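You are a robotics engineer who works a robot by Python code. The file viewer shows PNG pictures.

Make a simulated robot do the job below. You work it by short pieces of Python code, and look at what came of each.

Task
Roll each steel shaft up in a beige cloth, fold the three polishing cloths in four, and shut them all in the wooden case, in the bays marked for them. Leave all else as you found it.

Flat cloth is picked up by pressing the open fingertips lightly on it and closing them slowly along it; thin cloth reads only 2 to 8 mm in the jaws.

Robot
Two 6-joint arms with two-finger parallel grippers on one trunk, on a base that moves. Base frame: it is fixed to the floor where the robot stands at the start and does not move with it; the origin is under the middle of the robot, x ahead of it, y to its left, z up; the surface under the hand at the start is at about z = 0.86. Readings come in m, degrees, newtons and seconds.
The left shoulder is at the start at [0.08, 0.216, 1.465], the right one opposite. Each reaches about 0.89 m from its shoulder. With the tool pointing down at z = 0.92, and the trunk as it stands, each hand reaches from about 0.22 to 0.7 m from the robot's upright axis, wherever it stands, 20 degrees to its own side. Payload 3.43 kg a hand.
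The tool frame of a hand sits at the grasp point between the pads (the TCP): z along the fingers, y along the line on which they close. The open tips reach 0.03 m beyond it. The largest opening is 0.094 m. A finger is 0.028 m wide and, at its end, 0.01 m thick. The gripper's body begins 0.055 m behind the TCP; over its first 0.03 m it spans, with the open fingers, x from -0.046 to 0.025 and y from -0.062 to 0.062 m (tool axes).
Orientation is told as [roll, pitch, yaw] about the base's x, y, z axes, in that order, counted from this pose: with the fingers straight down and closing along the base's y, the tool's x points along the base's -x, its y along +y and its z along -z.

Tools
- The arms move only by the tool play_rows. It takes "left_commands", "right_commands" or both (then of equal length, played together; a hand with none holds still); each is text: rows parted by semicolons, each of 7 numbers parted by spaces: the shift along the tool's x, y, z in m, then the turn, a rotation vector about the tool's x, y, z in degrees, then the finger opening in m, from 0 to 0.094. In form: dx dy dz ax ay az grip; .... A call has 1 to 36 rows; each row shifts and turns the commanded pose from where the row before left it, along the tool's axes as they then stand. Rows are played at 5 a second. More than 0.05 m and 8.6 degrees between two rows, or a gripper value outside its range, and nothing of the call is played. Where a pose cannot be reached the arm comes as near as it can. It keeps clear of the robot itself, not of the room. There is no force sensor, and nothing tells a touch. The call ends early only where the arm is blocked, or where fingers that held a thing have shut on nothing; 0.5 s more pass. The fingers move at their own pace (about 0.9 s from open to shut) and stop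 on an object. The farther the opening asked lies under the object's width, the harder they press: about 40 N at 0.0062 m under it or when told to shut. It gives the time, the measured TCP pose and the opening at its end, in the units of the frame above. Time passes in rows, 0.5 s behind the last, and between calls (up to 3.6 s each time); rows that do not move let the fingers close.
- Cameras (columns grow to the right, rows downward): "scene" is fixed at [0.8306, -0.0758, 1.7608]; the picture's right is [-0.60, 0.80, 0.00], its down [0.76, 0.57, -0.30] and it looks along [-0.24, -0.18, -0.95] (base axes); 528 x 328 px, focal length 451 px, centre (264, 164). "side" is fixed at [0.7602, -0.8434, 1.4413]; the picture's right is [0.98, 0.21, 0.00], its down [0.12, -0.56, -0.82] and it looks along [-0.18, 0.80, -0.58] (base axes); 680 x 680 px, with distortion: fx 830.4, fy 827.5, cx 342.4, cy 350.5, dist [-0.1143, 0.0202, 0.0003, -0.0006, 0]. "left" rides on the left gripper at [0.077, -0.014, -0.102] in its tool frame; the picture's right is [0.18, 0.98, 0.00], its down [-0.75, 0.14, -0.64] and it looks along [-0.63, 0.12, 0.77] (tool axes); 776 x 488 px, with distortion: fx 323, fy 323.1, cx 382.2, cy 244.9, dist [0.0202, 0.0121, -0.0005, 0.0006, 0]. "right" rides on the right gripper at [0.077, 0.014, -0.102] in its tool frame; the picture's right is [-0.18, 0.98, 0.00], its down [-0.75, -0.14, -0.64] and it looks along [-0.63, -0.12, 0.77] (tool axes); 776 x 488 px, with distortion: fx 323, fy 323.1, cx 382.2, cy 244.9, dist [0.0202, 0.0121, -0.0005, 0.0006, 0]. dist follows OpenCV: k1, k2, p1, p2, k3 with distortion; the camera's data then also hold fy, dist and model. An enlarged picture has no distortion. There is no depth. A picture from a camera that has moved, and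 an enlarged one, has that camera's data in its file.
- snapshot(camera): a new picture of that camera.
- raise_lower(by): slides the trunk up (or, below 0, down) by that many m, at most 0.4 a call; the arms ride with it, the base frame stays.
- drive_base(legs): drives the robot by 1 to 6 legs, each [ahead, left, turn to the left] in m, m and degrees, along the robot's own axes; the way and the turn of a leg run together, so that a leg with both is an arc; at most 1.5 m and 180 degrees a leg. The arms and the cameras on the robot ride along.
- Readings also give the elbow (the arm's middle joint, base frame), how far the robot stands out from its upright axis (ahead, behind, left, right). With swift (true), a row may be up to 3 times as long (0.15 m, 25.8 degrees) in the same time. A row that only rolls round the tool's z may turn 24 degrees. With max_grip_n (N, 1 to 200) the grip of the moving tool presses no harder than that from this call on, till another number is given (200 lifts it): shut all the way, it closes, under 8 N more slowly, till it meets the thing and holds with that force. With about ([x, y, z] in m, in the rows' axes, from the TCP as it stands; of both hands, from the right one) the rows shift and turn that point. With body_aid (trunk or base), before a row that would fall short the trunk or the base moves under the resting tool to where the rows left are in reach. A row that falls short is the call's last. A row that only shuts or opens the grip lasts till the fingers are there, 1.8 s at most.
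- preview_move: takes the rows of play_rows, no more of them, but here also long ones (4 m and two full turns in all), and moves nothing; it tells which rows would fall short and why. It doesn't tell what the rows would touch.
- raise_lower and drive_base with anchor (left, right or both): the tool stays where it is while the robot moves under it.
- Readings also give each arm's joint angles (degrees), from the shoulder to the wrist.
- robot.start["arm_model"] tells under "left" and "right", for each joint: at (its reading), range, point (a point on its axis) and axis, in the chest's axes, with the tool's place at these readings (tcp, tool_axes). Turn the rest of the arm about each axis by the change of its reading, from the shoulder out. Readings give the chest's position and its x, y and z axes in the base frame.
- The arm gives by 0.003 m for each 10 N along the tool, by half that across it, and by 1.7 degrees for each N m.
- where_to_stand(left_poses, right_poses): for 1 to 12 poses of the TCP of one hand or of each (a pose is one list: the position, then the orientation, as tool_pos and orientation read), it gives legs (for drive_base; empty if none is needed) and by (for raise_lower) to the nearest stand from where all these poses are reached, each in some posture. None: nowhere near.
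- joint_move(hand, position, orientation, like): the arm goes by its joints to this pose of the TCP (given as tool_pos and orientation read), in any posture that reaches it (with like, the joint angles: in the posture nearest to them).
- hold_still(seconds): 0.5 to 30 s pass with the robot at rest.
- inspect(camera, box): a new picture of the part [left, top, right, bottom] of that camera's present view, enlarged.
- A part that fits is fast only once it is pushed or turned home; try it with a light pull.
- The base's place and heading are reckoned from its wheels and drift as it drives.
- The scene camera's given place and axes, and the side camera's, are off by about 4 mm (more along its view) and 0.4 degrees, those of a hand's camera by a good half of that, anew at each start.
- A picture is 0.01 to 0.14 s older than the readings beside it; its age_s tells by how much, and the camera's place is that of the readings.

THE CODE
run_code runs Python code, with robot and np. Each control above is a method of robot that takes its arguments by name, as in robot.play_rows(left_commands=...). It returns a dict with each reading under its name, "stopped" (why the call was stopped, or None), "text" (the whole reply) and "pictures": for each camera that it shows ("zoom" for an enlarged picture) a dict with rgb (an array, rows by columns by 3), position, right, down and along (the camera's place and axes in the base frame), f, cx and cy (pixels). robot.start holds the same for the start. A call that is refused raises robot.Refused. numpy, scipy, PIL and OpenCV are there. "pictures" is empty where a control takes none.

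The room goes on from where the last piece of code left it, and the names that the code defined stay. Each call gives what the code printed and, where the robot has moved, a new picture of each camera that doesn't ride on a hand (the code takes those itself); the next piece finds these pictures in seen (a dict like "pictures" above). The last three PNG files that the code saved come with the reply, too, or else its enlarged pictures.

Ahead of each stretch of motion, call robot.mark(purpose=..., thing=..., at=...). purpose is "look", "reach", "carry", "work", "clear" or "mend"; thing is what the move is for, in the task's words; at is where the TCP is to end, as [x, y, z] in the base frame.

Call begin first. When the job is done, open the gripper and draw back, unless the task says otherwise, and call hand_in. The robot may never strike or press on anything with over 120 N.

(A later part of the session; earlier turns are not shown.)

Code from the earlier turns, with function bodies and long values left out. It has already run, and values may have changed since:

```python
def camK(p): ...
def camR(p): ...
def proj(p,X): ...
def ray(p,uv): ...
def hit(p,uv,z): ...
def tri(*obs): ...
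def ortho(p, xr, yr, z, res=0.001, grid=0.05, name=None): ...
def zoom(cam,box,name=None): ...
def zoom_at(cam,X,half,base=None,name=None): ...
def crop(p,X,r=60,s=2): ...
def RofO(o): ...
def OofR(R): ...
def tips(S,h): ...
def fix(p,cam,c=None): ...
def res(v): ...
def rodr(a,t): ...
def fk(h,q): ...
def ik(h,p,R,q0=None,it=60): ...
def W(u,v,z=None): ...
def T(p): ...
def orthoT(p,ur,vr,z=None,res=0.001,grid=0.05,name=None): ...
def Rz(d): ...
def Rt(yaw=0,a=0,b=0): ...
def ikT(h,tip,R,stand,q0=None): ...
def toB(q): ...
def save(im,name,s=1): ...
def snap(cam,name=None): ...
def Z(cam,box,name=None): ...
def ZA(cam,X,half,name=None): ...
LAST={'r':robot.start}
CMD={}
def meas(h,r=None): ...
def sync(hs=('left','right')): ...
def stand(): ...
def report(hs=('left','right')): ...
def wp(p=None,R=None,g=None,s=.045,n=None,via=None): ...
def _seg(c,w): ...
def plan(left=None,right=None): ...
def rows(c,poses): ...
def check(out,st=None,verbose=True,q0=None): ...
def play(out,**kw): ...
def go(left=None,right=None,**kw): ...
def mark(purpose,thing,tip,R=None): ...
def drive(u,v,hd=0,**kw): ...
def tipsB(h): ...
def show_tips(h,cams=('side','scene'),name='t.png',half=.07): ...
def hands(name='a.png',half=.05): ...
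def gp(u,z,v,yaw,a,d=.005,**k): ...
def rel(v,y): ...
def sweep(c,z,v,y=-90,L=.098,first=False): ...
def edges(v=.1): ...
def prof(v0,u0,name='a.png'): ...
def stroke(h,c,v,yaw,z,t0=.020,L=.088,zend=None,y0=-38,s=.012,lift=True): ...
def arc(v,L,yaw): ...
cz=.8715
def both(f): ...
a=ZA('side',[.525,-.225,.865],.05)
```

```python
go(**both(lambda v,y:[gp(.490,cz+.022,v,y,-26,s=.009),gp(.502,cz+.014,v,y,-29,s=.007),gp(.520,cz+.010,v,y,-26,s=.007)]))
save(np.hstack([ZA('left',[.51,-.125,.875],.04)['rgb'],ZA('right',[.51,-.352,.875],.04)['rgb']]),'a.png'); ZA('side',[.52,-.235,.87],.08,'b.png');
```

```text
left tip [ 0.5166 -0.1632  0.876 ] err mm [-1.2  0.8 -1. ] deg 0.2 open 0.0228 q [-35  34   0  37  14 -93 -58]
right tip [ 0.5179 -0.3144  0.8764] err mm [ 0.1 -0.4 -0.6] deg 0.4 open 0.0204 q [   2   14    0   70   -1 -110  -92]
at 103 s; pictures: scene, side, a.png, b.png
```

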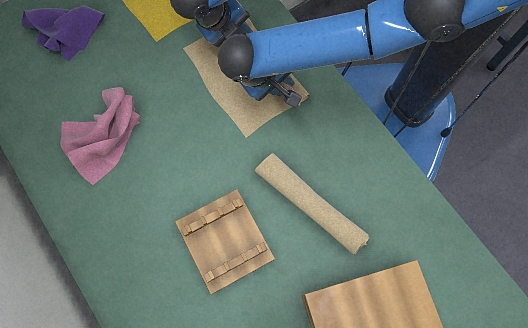

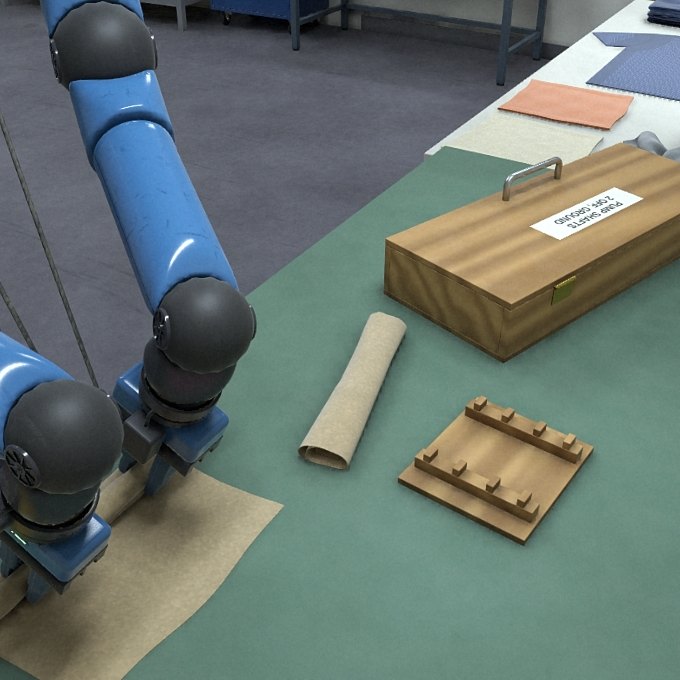

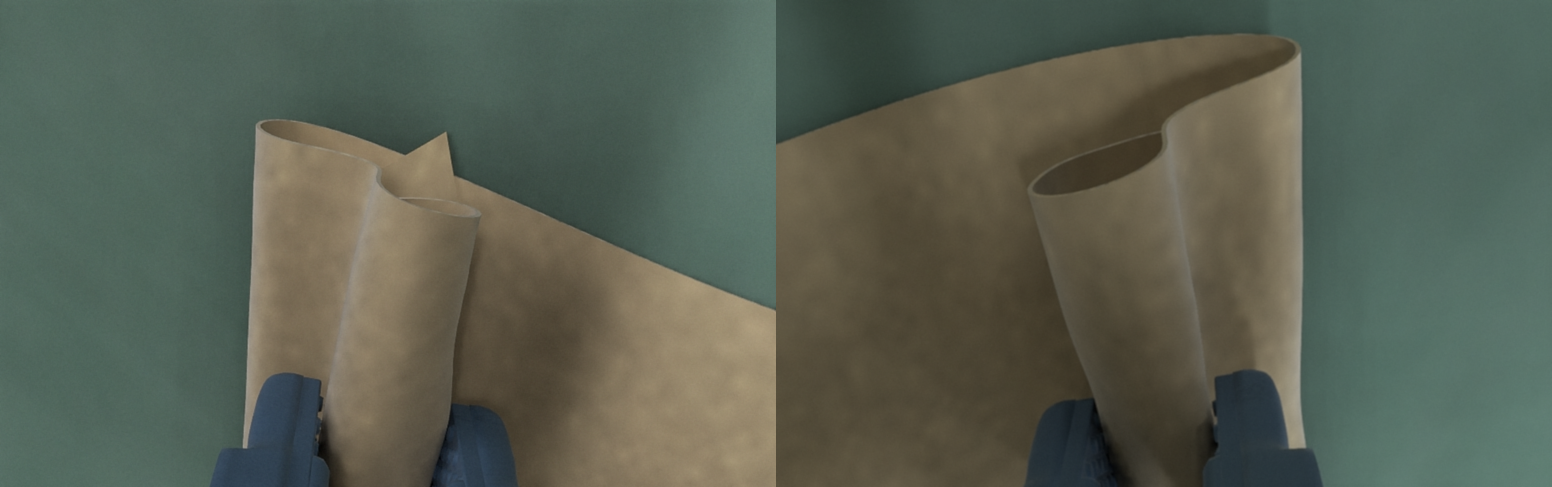

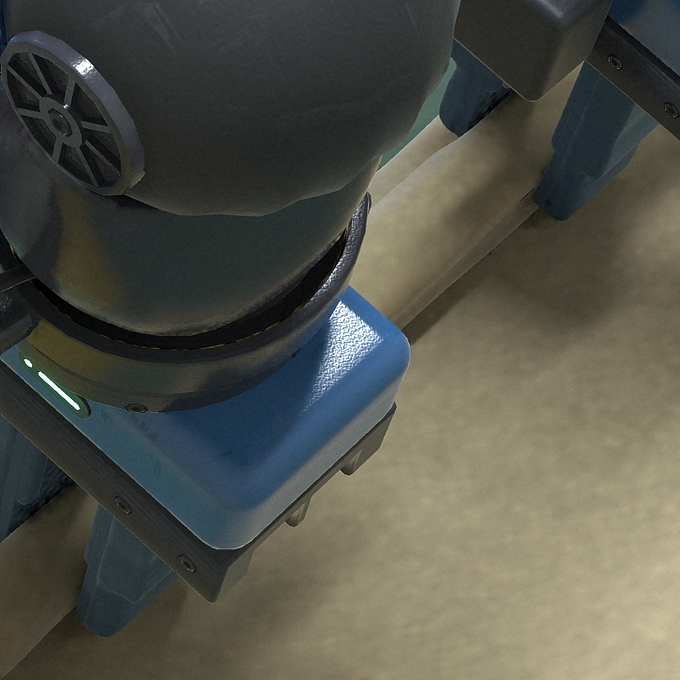

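```python
go(**both(lambda v,y:[gp(.523,cz+.003,v,y,-23,s=.005)]))
mark('clear','steel shaft',[.53,-.314,.903])
def rel(v,y):
    R=Rt(y,-23); t=np.array([.523,v,cz+.003])+R[:,2]*.005; e=np.array([-np.cos(np.radians(23)),0,np.sin(np.radians(23))])
    return [wp(t+e*.004,g=.032,n=2),wp(),wp([.530,v,.903],Rt(y,-8),s=.012)]
o=both(rel)
o['left']+=[wp([.48,-.03,.93],Rt(-60))]; o['right']+=[wp([.50,-.27,.905],Rt(38,1),.05)]
go(**o)
prof(-.24,.51); ZA('side',[.53,-.235,.87],.15,'b.png');
```

```text
left tip [ 0.5203 -0.163   0.8697] err mm [-0.8  1.  -0.2] deg 0.4 open 0.0228 q [-35  32   0  40  13 -91 -57]
right tip [ 0.5207 -0.3143  0.8698] err mm [-0.3 -0.3 -0.1] deg 0.3 open 0.0204 q [   2   12    0   72   -1 -107  -92]
left tip [ 0.4772 -0.0289  0.9291] err mm [-2.8  1.1 -0.9] deg 0.4 open 0.0318 q [ -29   -4    0  105    0 -100  -31]
right tip [ 0.4992 -0.27    0.9054] err mm [-0.8  0.   0.4] deg 0.4 open 0.0504 q [ -5  -8   0 104   0 -96 -32]
at 107 s; pictures: scene, side, a.png, b.png
```

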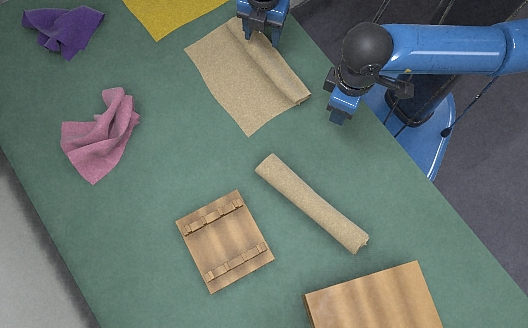

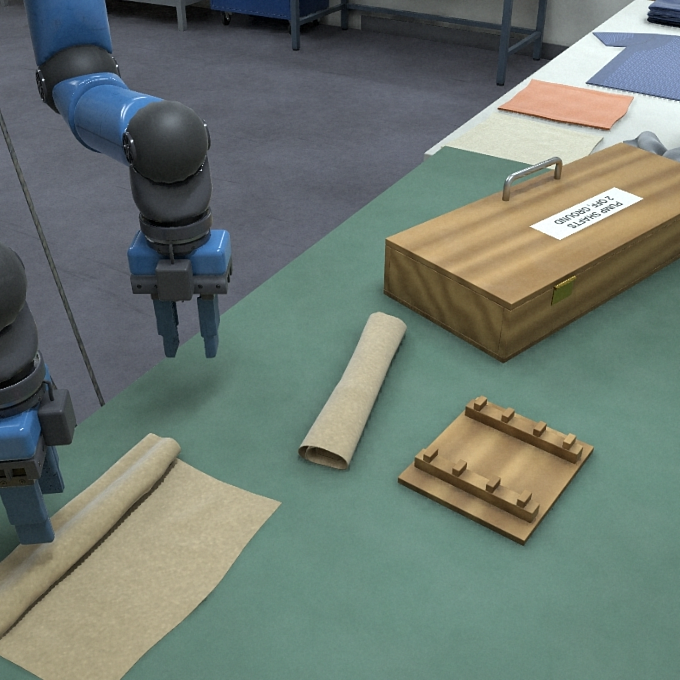

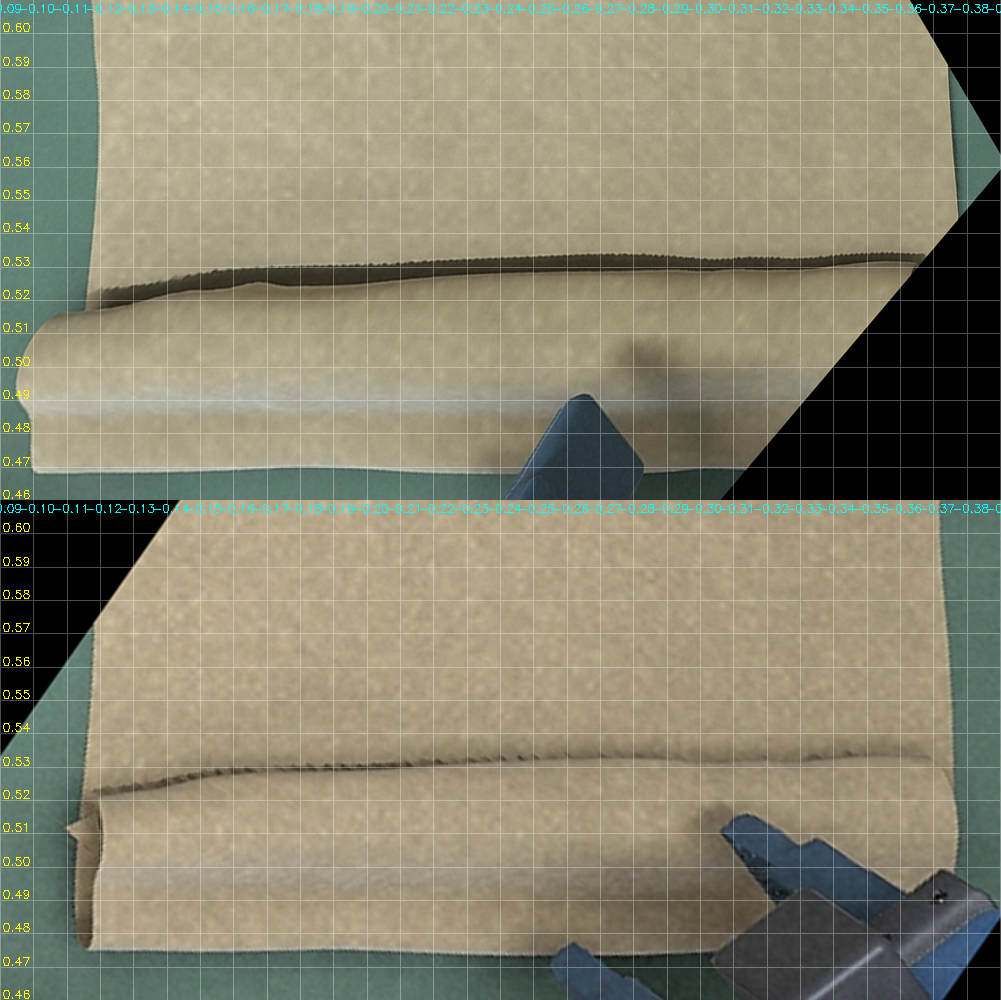

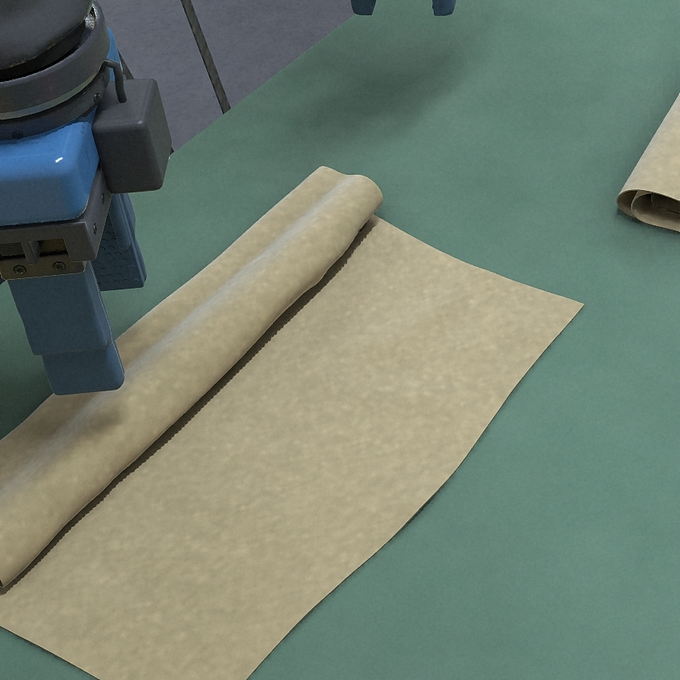

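```python
sync(); v=-.24; cu=.519; cz=.8725
mark('work','steel shaft',[cu,v,cz])
go(right=[gp(cu,cz+.027,v,90,18,d=.004,g=.036),gp(cu,cz+.0005,v,90,18,d=.005,s=.009,g=.034),wp(g=0.)],max_grip_n=25)
assert .02<LAST['r']['right_opening']<.03
go(right=[gp(cu,cz+.008,v,90,0),gp(cu-.003,cz+.008,v,90,-31),gp(cu-.003,cz+.004,v,90,-31)])
a=ZA('side',[.53,-.225,.87],.13); b=ZA('left',[.50,-.125,.87],.04); save(a,'a.png'); save(b,'b.png')
```

```text
right tip [ 0.5205 -0.2398  0.8683] err mm [-0.   0.2  0. ] deg 0.3 open 0.0239 q [-12 -14   0 101  -4 -70 -77]
right tip [ 0.5142 -0.2397  0.8723] err mm [0.8 0.3 0. ] deg 0.2 open 0.0239 q [  -7   18    0   62    4 -110  -82]
at 113 s; pictures: scene, side, a.png, b.png
```

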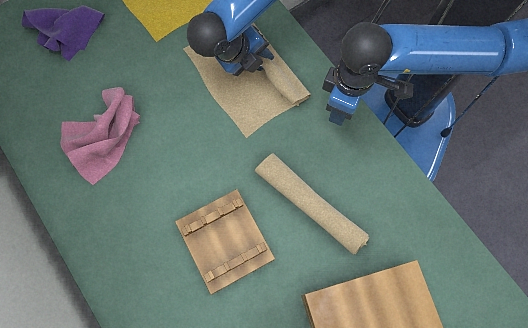

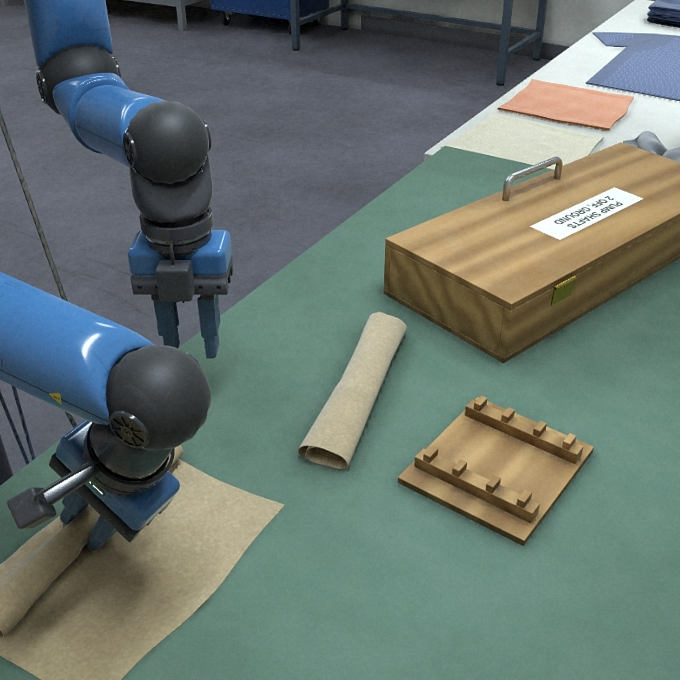

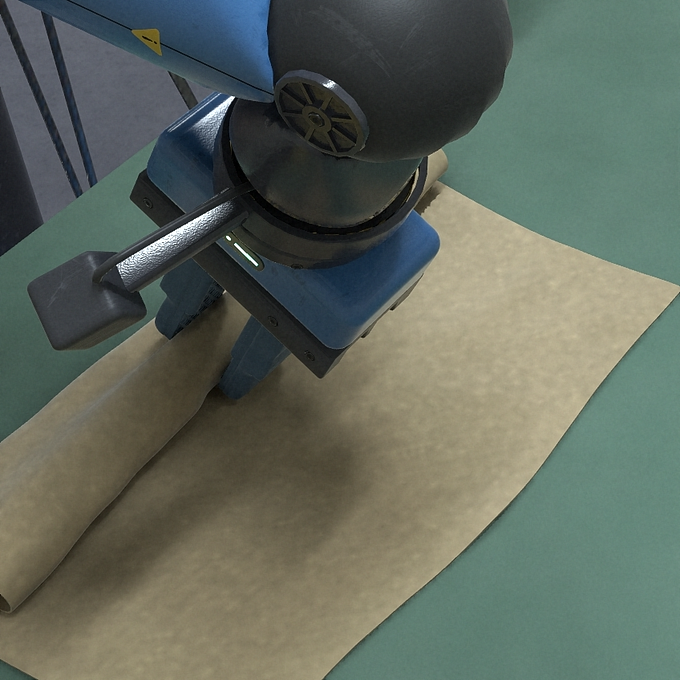

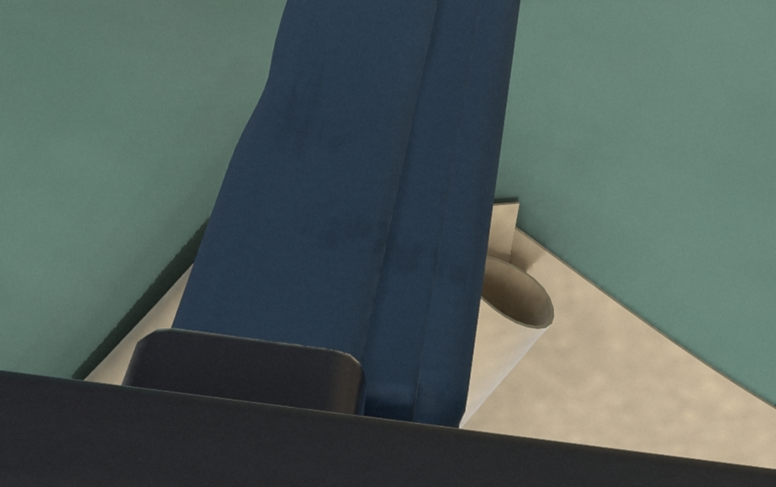

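```python
def release(c,z,v,y,a,g=.035):
    R=Rt(y,a); t=np.array([c,v,z])+R[:,2]*.005; e=np.array([-np.cos(np.radians(a)),0,-np.sin(np.radians(a))])
    return [wp(t+e*.004,g=g,n=2),wp(t+e*.002-R[:,2]*.012+[0,0,.003])]
cu=.514
go(right=release(.516,cz+.004,v,90,-31)+[gp(cu,cz+.018,v,90,18,g=.038)])
o=ortho(snap('right'),(.44,.58),(-.37,-.15),.872,.0003,.01,name='a.png'); ZA('side',[.53,-.225,.87],.13,'b.png');
```

```text
right tip [ 0.5149 -0.2406  0.8849] err mm [-0.7 -0.6 -0.9] deg 0.2 open 0.0379 q [-13 -15   0 105  -4 -73 -76]
at 115 s; pictures: scene, side, a.png, b.png
```

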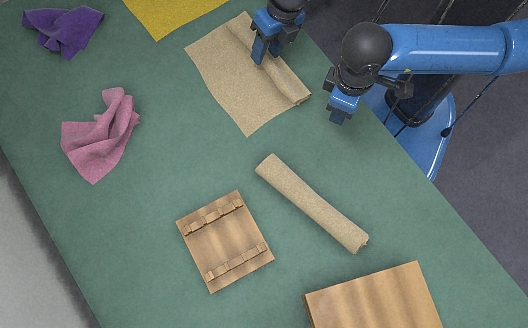

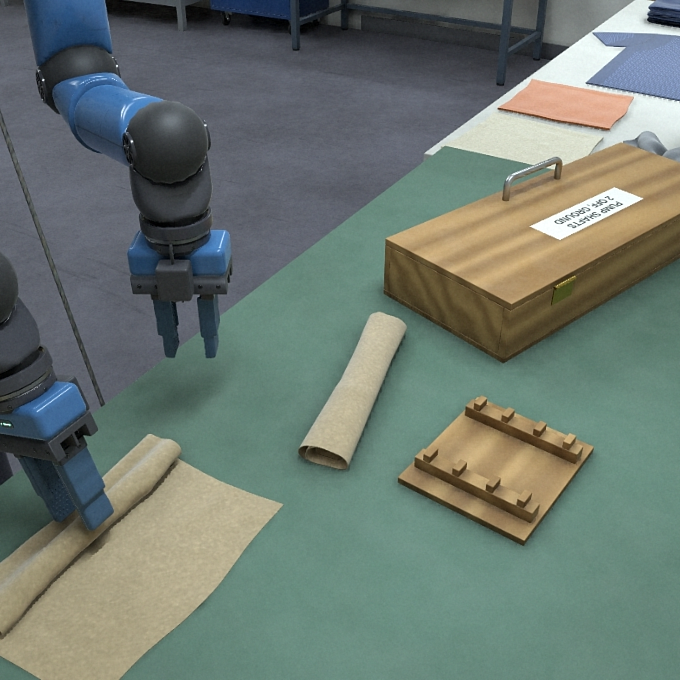

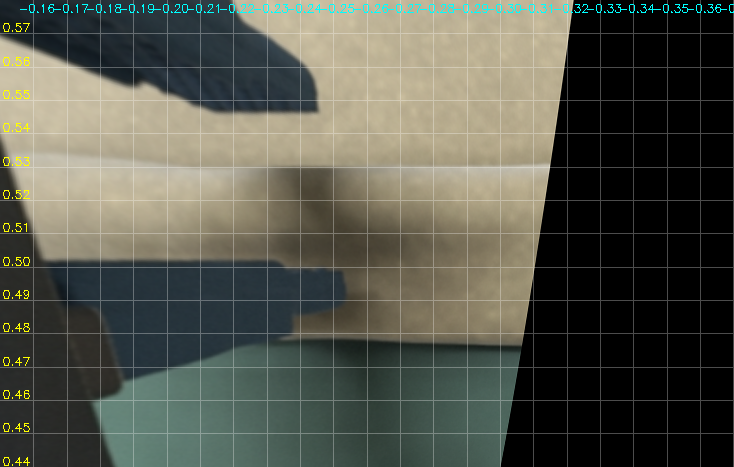

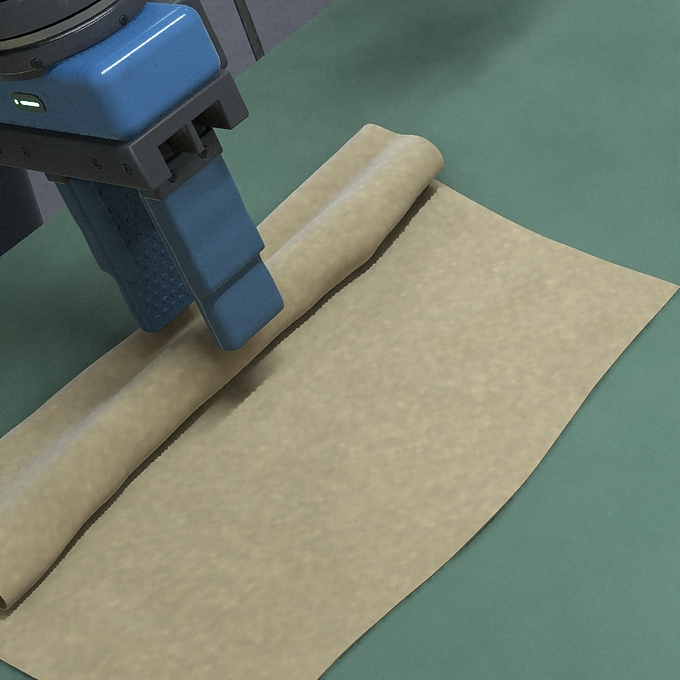

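```python
cu=.517
go(right=[gp(cu,cz+.0005,v,90,18,d=.005,s=.009,g=.034),wp(g=0.)],max_grip_n=25)
assert .02<LAST['r']['right_opening']<.03
go(right=[gp(cu,cz+.008,v,90,0),gp(cu-.010,cz+.008,v,90,-31),gp(cu-.010,cz+.004,v,90,-31)]+release(cu-.010,cz+.004,v,90,-31)+[wp([.49,v,.902],Rt(38,1),.05)])
prof(-.24,.51); ZA('side',[.53,-.235,.87],.15,'b.png'); ortho(snap('right'),(.44,.58),(-.37,-.11),.872,.0003,.01,name='c.png');
```

```text
right tip [ 0.5178 -0.2402  0.8687] err mm [-0.8 -0.2  0.4] deg 0.2 open 0.0244 q [-12 -14   0 101  -4 -70 -76]
right tip [ 0.4907 -0.2403  0.9006] err mm [ 0.7 -0.3 -1.4] deg 0.1 open 0.0511 q [-11  -8   0 104   0 -95 -27]
at 122 s; pictures: scene, side, a.png, b.png, c.png
```

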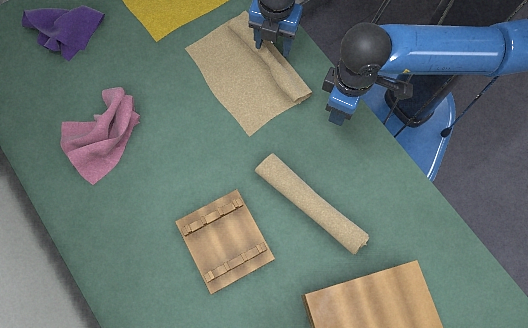

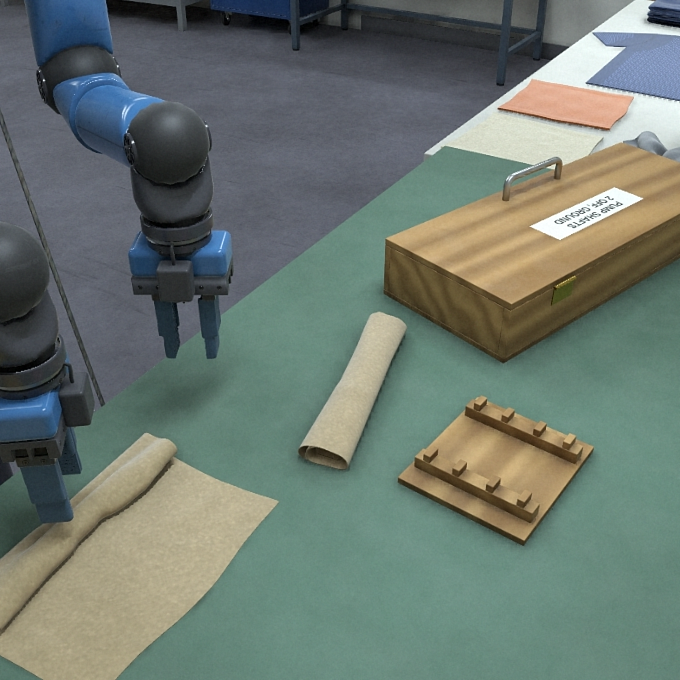

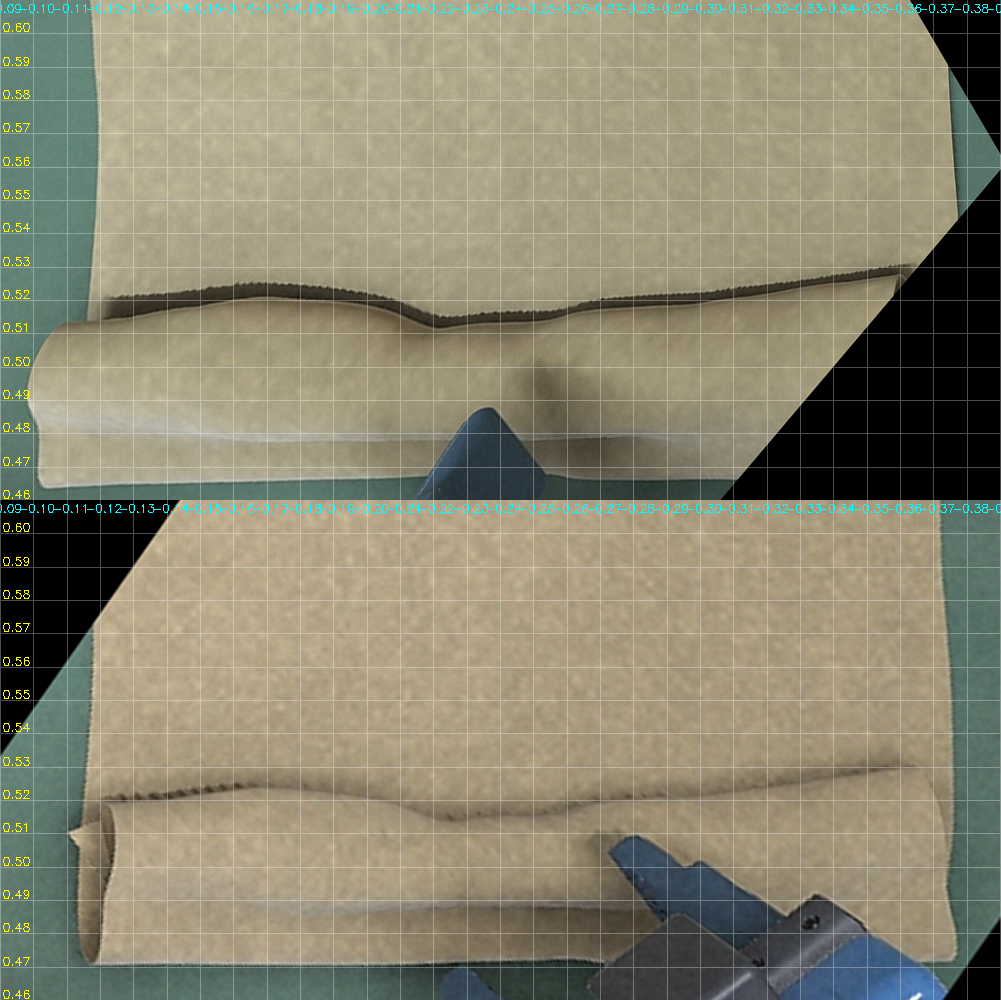

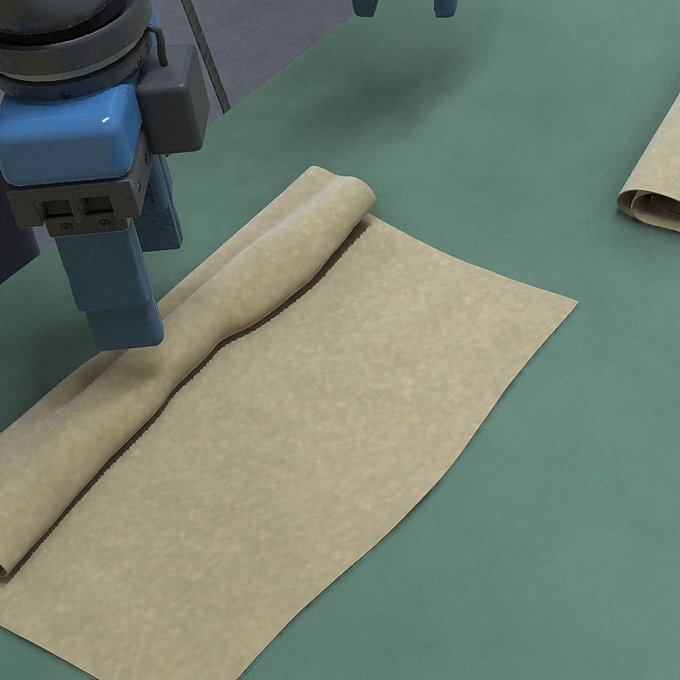

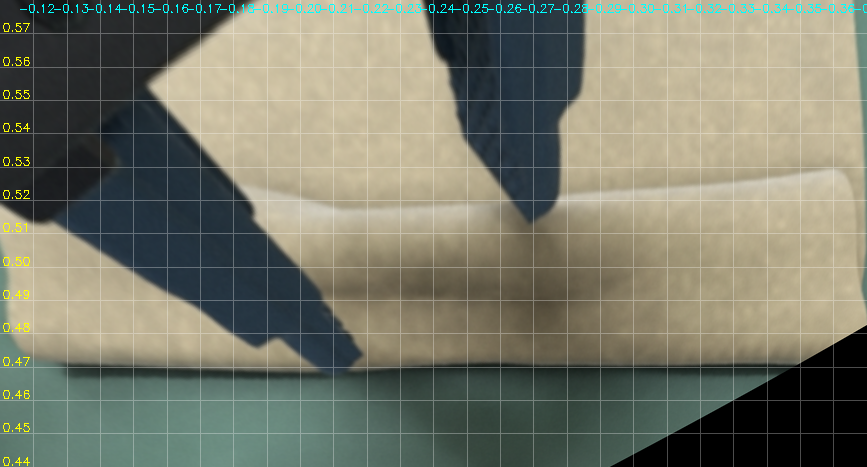

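```python
o=stroke('right',.503,-.240,0,.8825,t0=.022,L=.090,y0=38)
mark('work','steel shaft',o[-1]['p'])
go(right=o)
a=ZA('side',[.56,-.235,.87],.15)
p=CMD['right'][0]; go(right=[wp(p+[0,0,.009]),wp(p+[-.04,0,.02])])
b=ZA('side',[.56,-.235,.87],.15); save(np.hstack([a['rgb'],b['rgb']]),'b.png'); prof(-.24,.55)
```

```text
right tip [ 0.5709 -0.2399  0.884 ] err mm [-0.1  0.1  0.8] deg 0.3 open 0.051 q [ -8   4   0  88   0 -91 -29]
right tip [ 0.5317 -0.2396  0.9028] err mm [ 0.7  0.4 -0.4] deg 0.2 open 0.051 q [-10  -2   0  98   0 -95 -28]
at 126 s; pictures: scene, side, b.png, a.png
```

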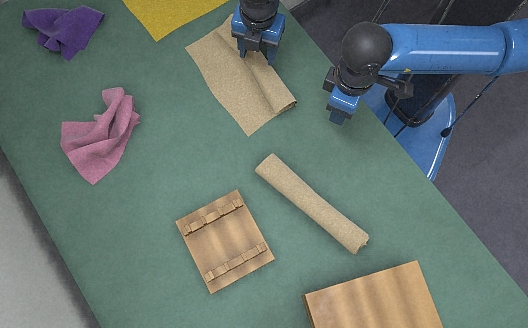

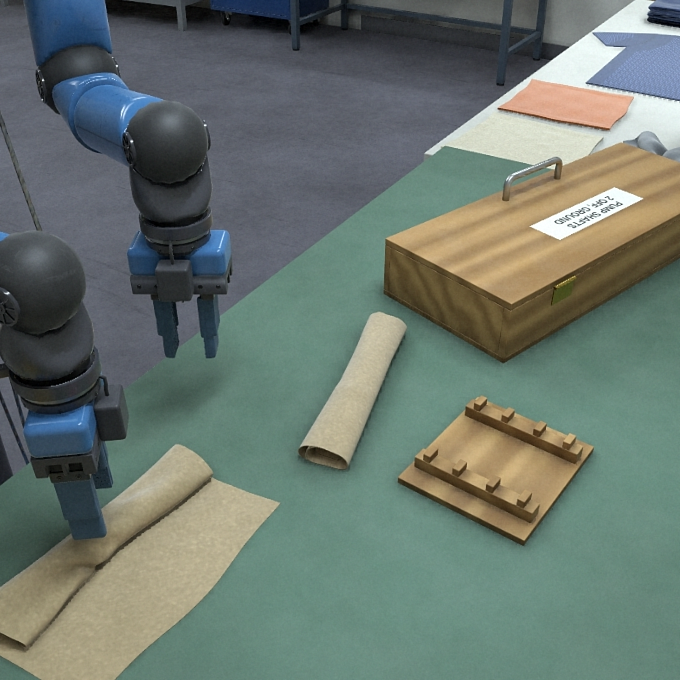

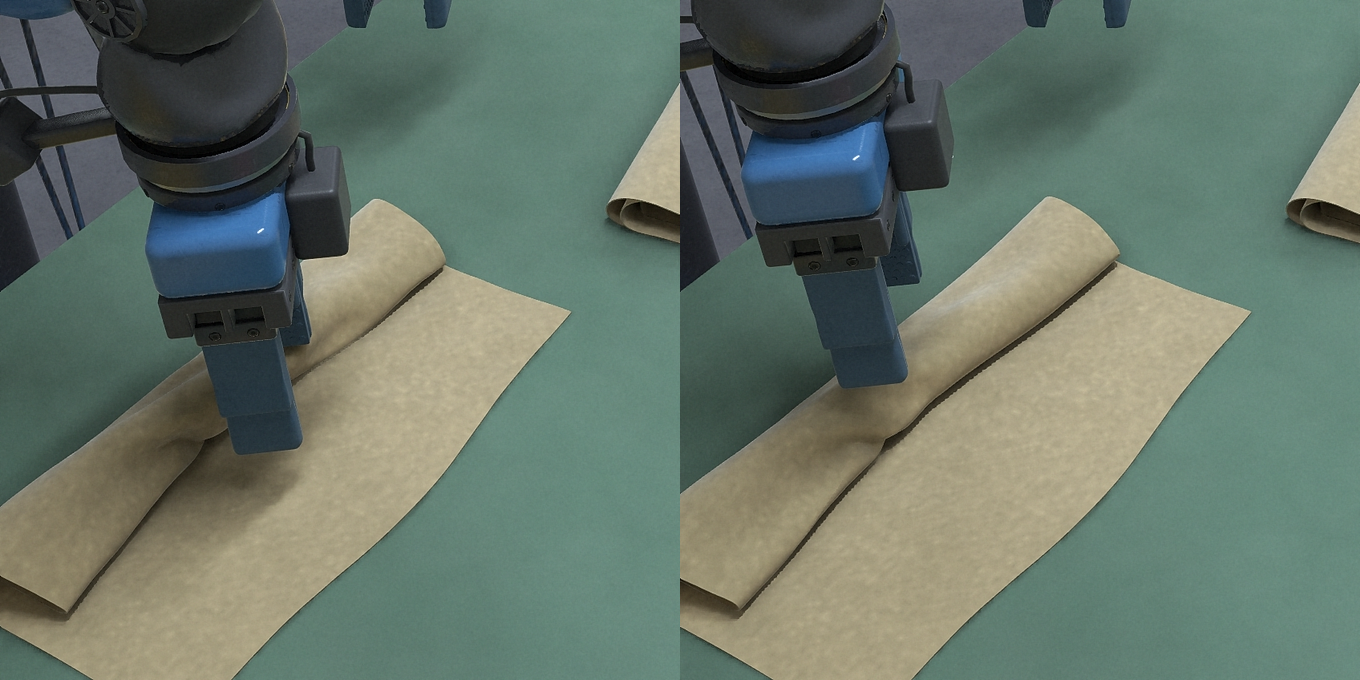

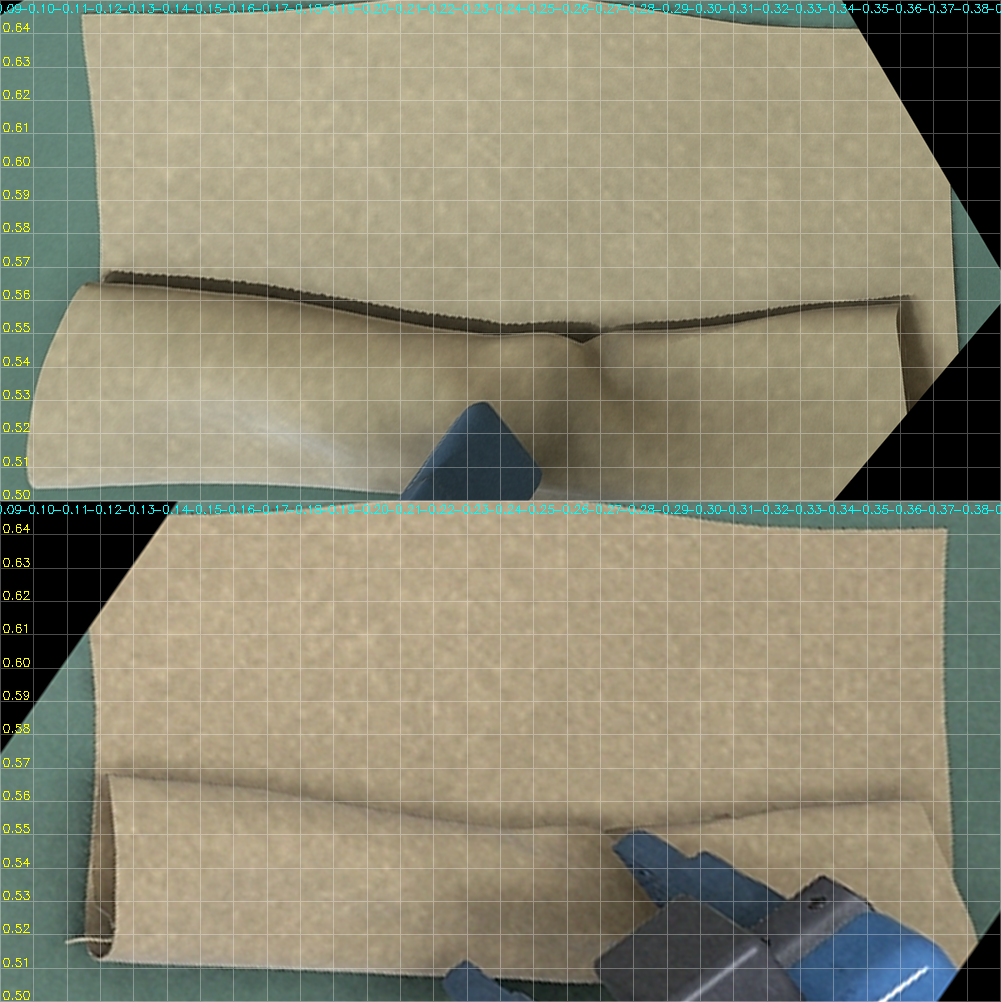

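```python
o=stroke('right',.538,-.240,0,.8830,t0=.023,L=.097,y0=38)
mark('work','steel shaft',o[-1]['p'])
go(right=o)
a=ZA('side',[.58,-.235,.87],.15)
p=CMD['right'][0]; go(right=[wp(p+[0,0,.009]),wp(p+[-.045,0,.02])])
b=ZA('side',[.58,-.235,.87],.15); save(np.hstack([a['rgb'],b['rgb']]),'b.png'); prof(-.24,.57)
```

```text
right tip [ 0.6131 -0.2392  0.8835] err mm [ 1.1  0.8 -0.2] deg 0.2 open 0.05 q [ -8  11   0  79   0 -89 -30]
right tip [ 0.567  -0.2392  0.904 ] err mm [-0.   0.8  0.3] deg 0.2 open 0.05 q [ -9   3   0  92   0 -94 -29]
at 129 s; pictures: scene, side, b.png, a.png
```

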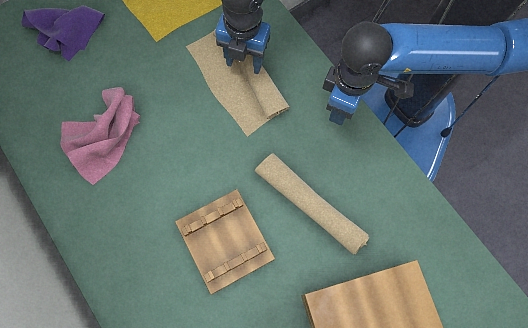

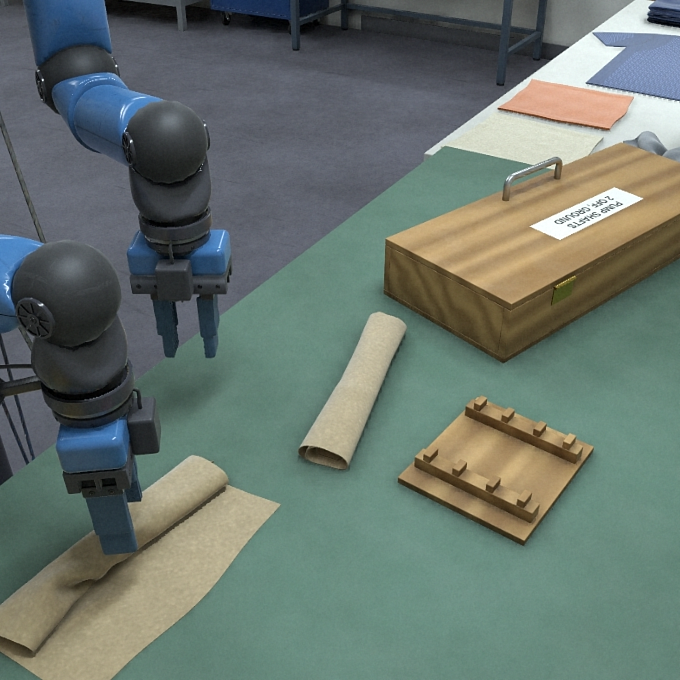

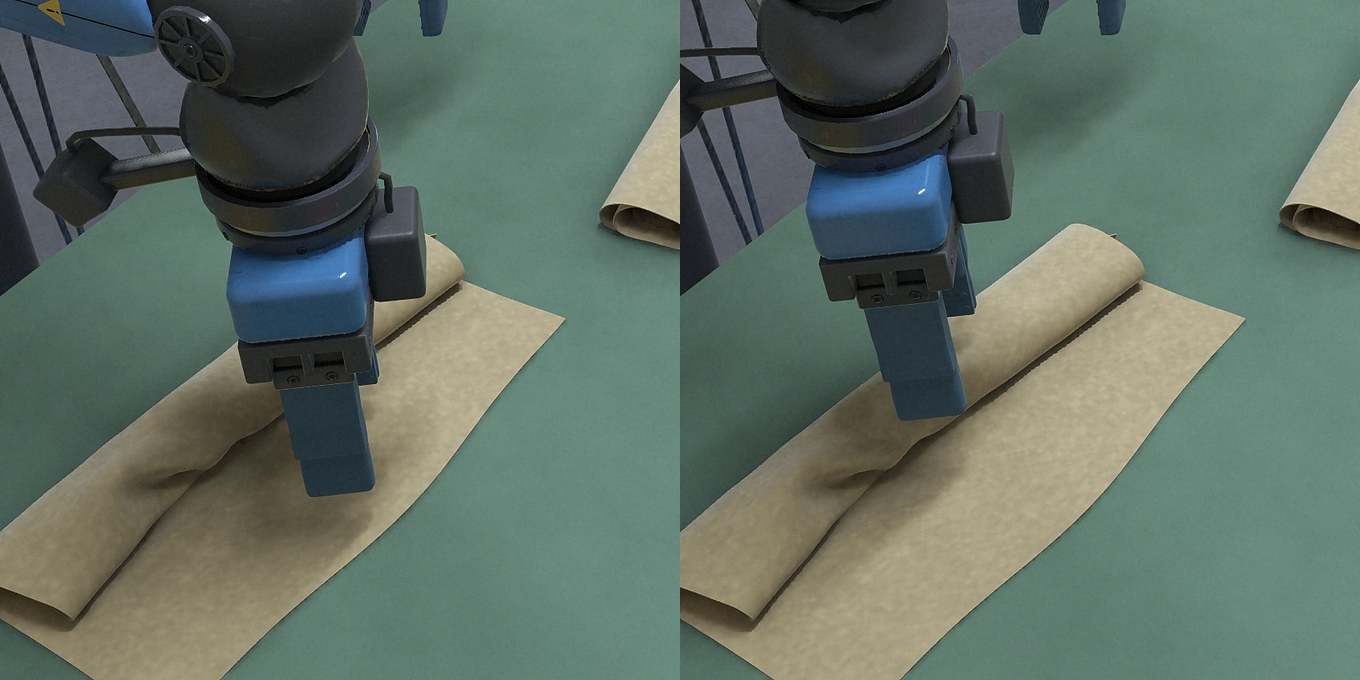

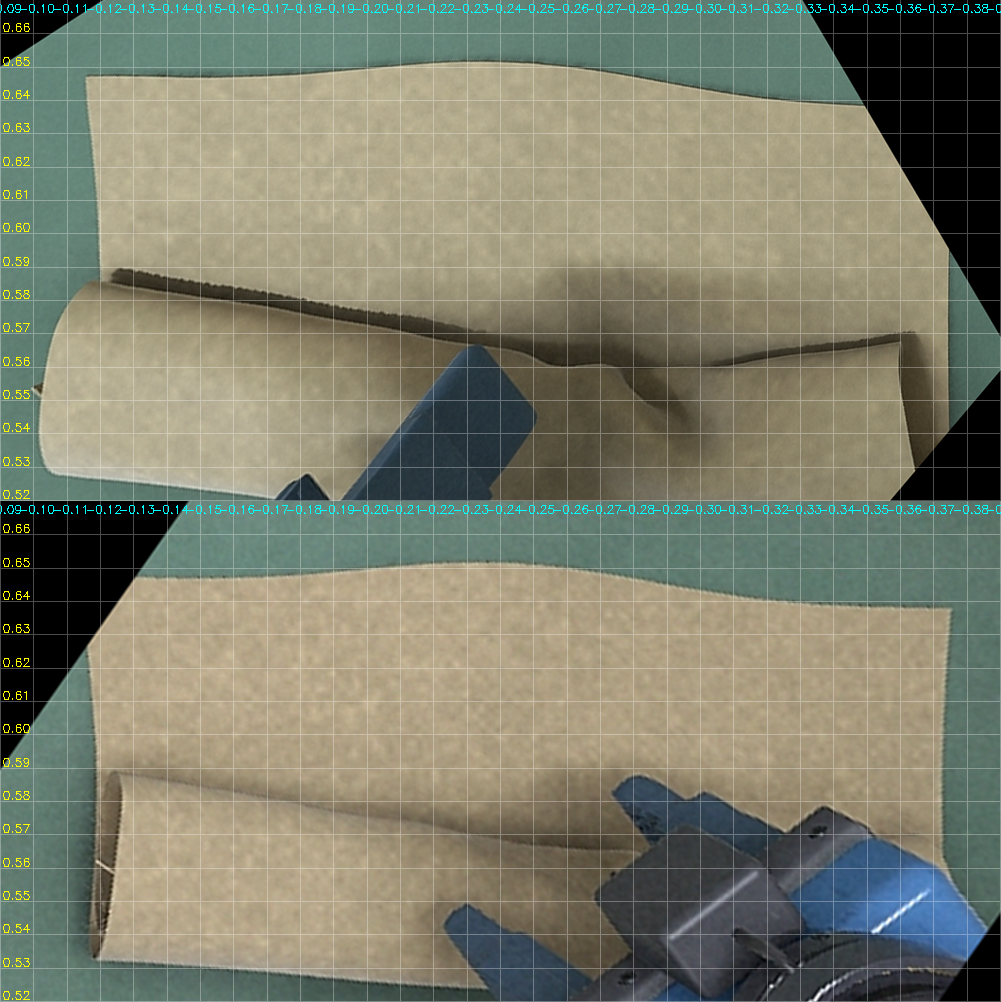

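```python
ortho(snap('right'),(.48,.66),(-.39,-.10),.872,.0003,.01,name='c.png'); ZA('side',[.55,-.29,.87],.08,'b.png'); ZA('left',[.55,-.13,.87],.05,'a.png');
```

```text
at 129 s; pictures: c.png, b.png, a.png
```

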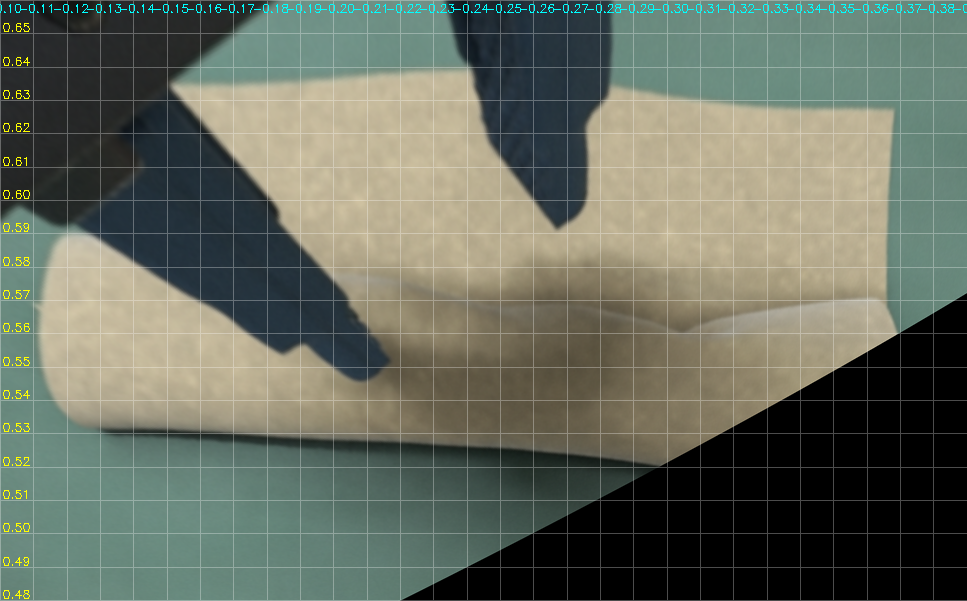

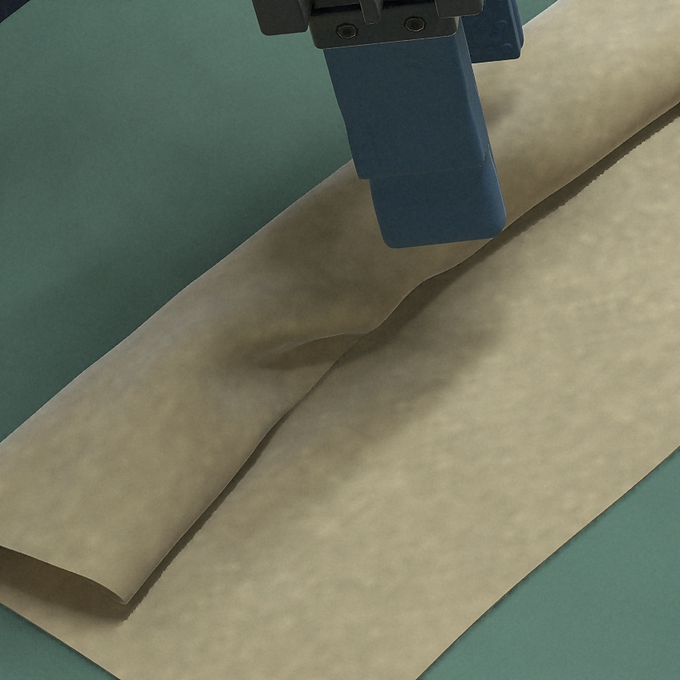

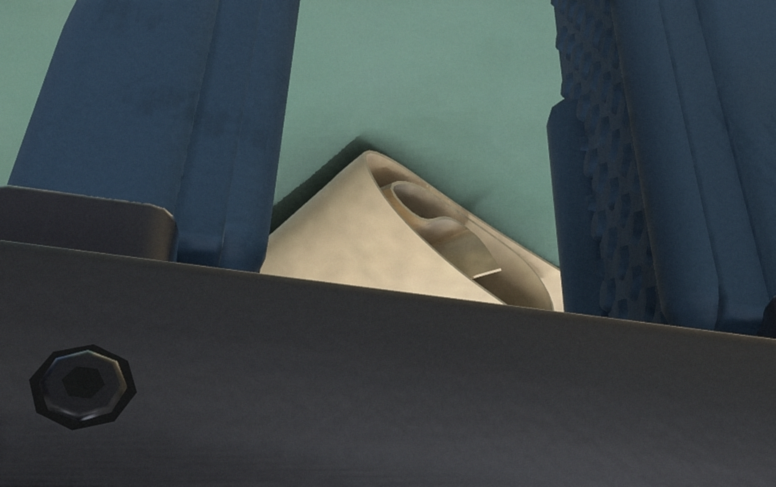

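```python
o=stroke('right',.549,-.260,-3,.8815,t0=.021,L=.088,y0=38)
mark('work','steel shaft',o[-1]['p'])
go(right=o)
a=ZA('side',[.59,-.235,.87],.15)
p=CMD['right'][0]; go(right=[wp(p+[0,0,.010]),wp(p+[-.045,0,.022])])
b=ZA('side',[.59,-.235,.87],.15); save(np.hstack([a['rgb'],b['rgb']]),'b.png'); prof(-.24,.58)
```

```text
right tip [ 0.618  -0.2621  0.8839] err mm [2.1 1.4 1.7] deg 0.3 open 0.05 q [ -4  12   0  78   0 -89 -30]
right tip [ 0.5716 -0.2632  0.9043] err mm [0.7 0.3 0.1] deg 0.3 open 0.05 q [ -5   4   0  92   0 -94 -30]
at 133 s; pictures: scene, side, b.png, a.png
```

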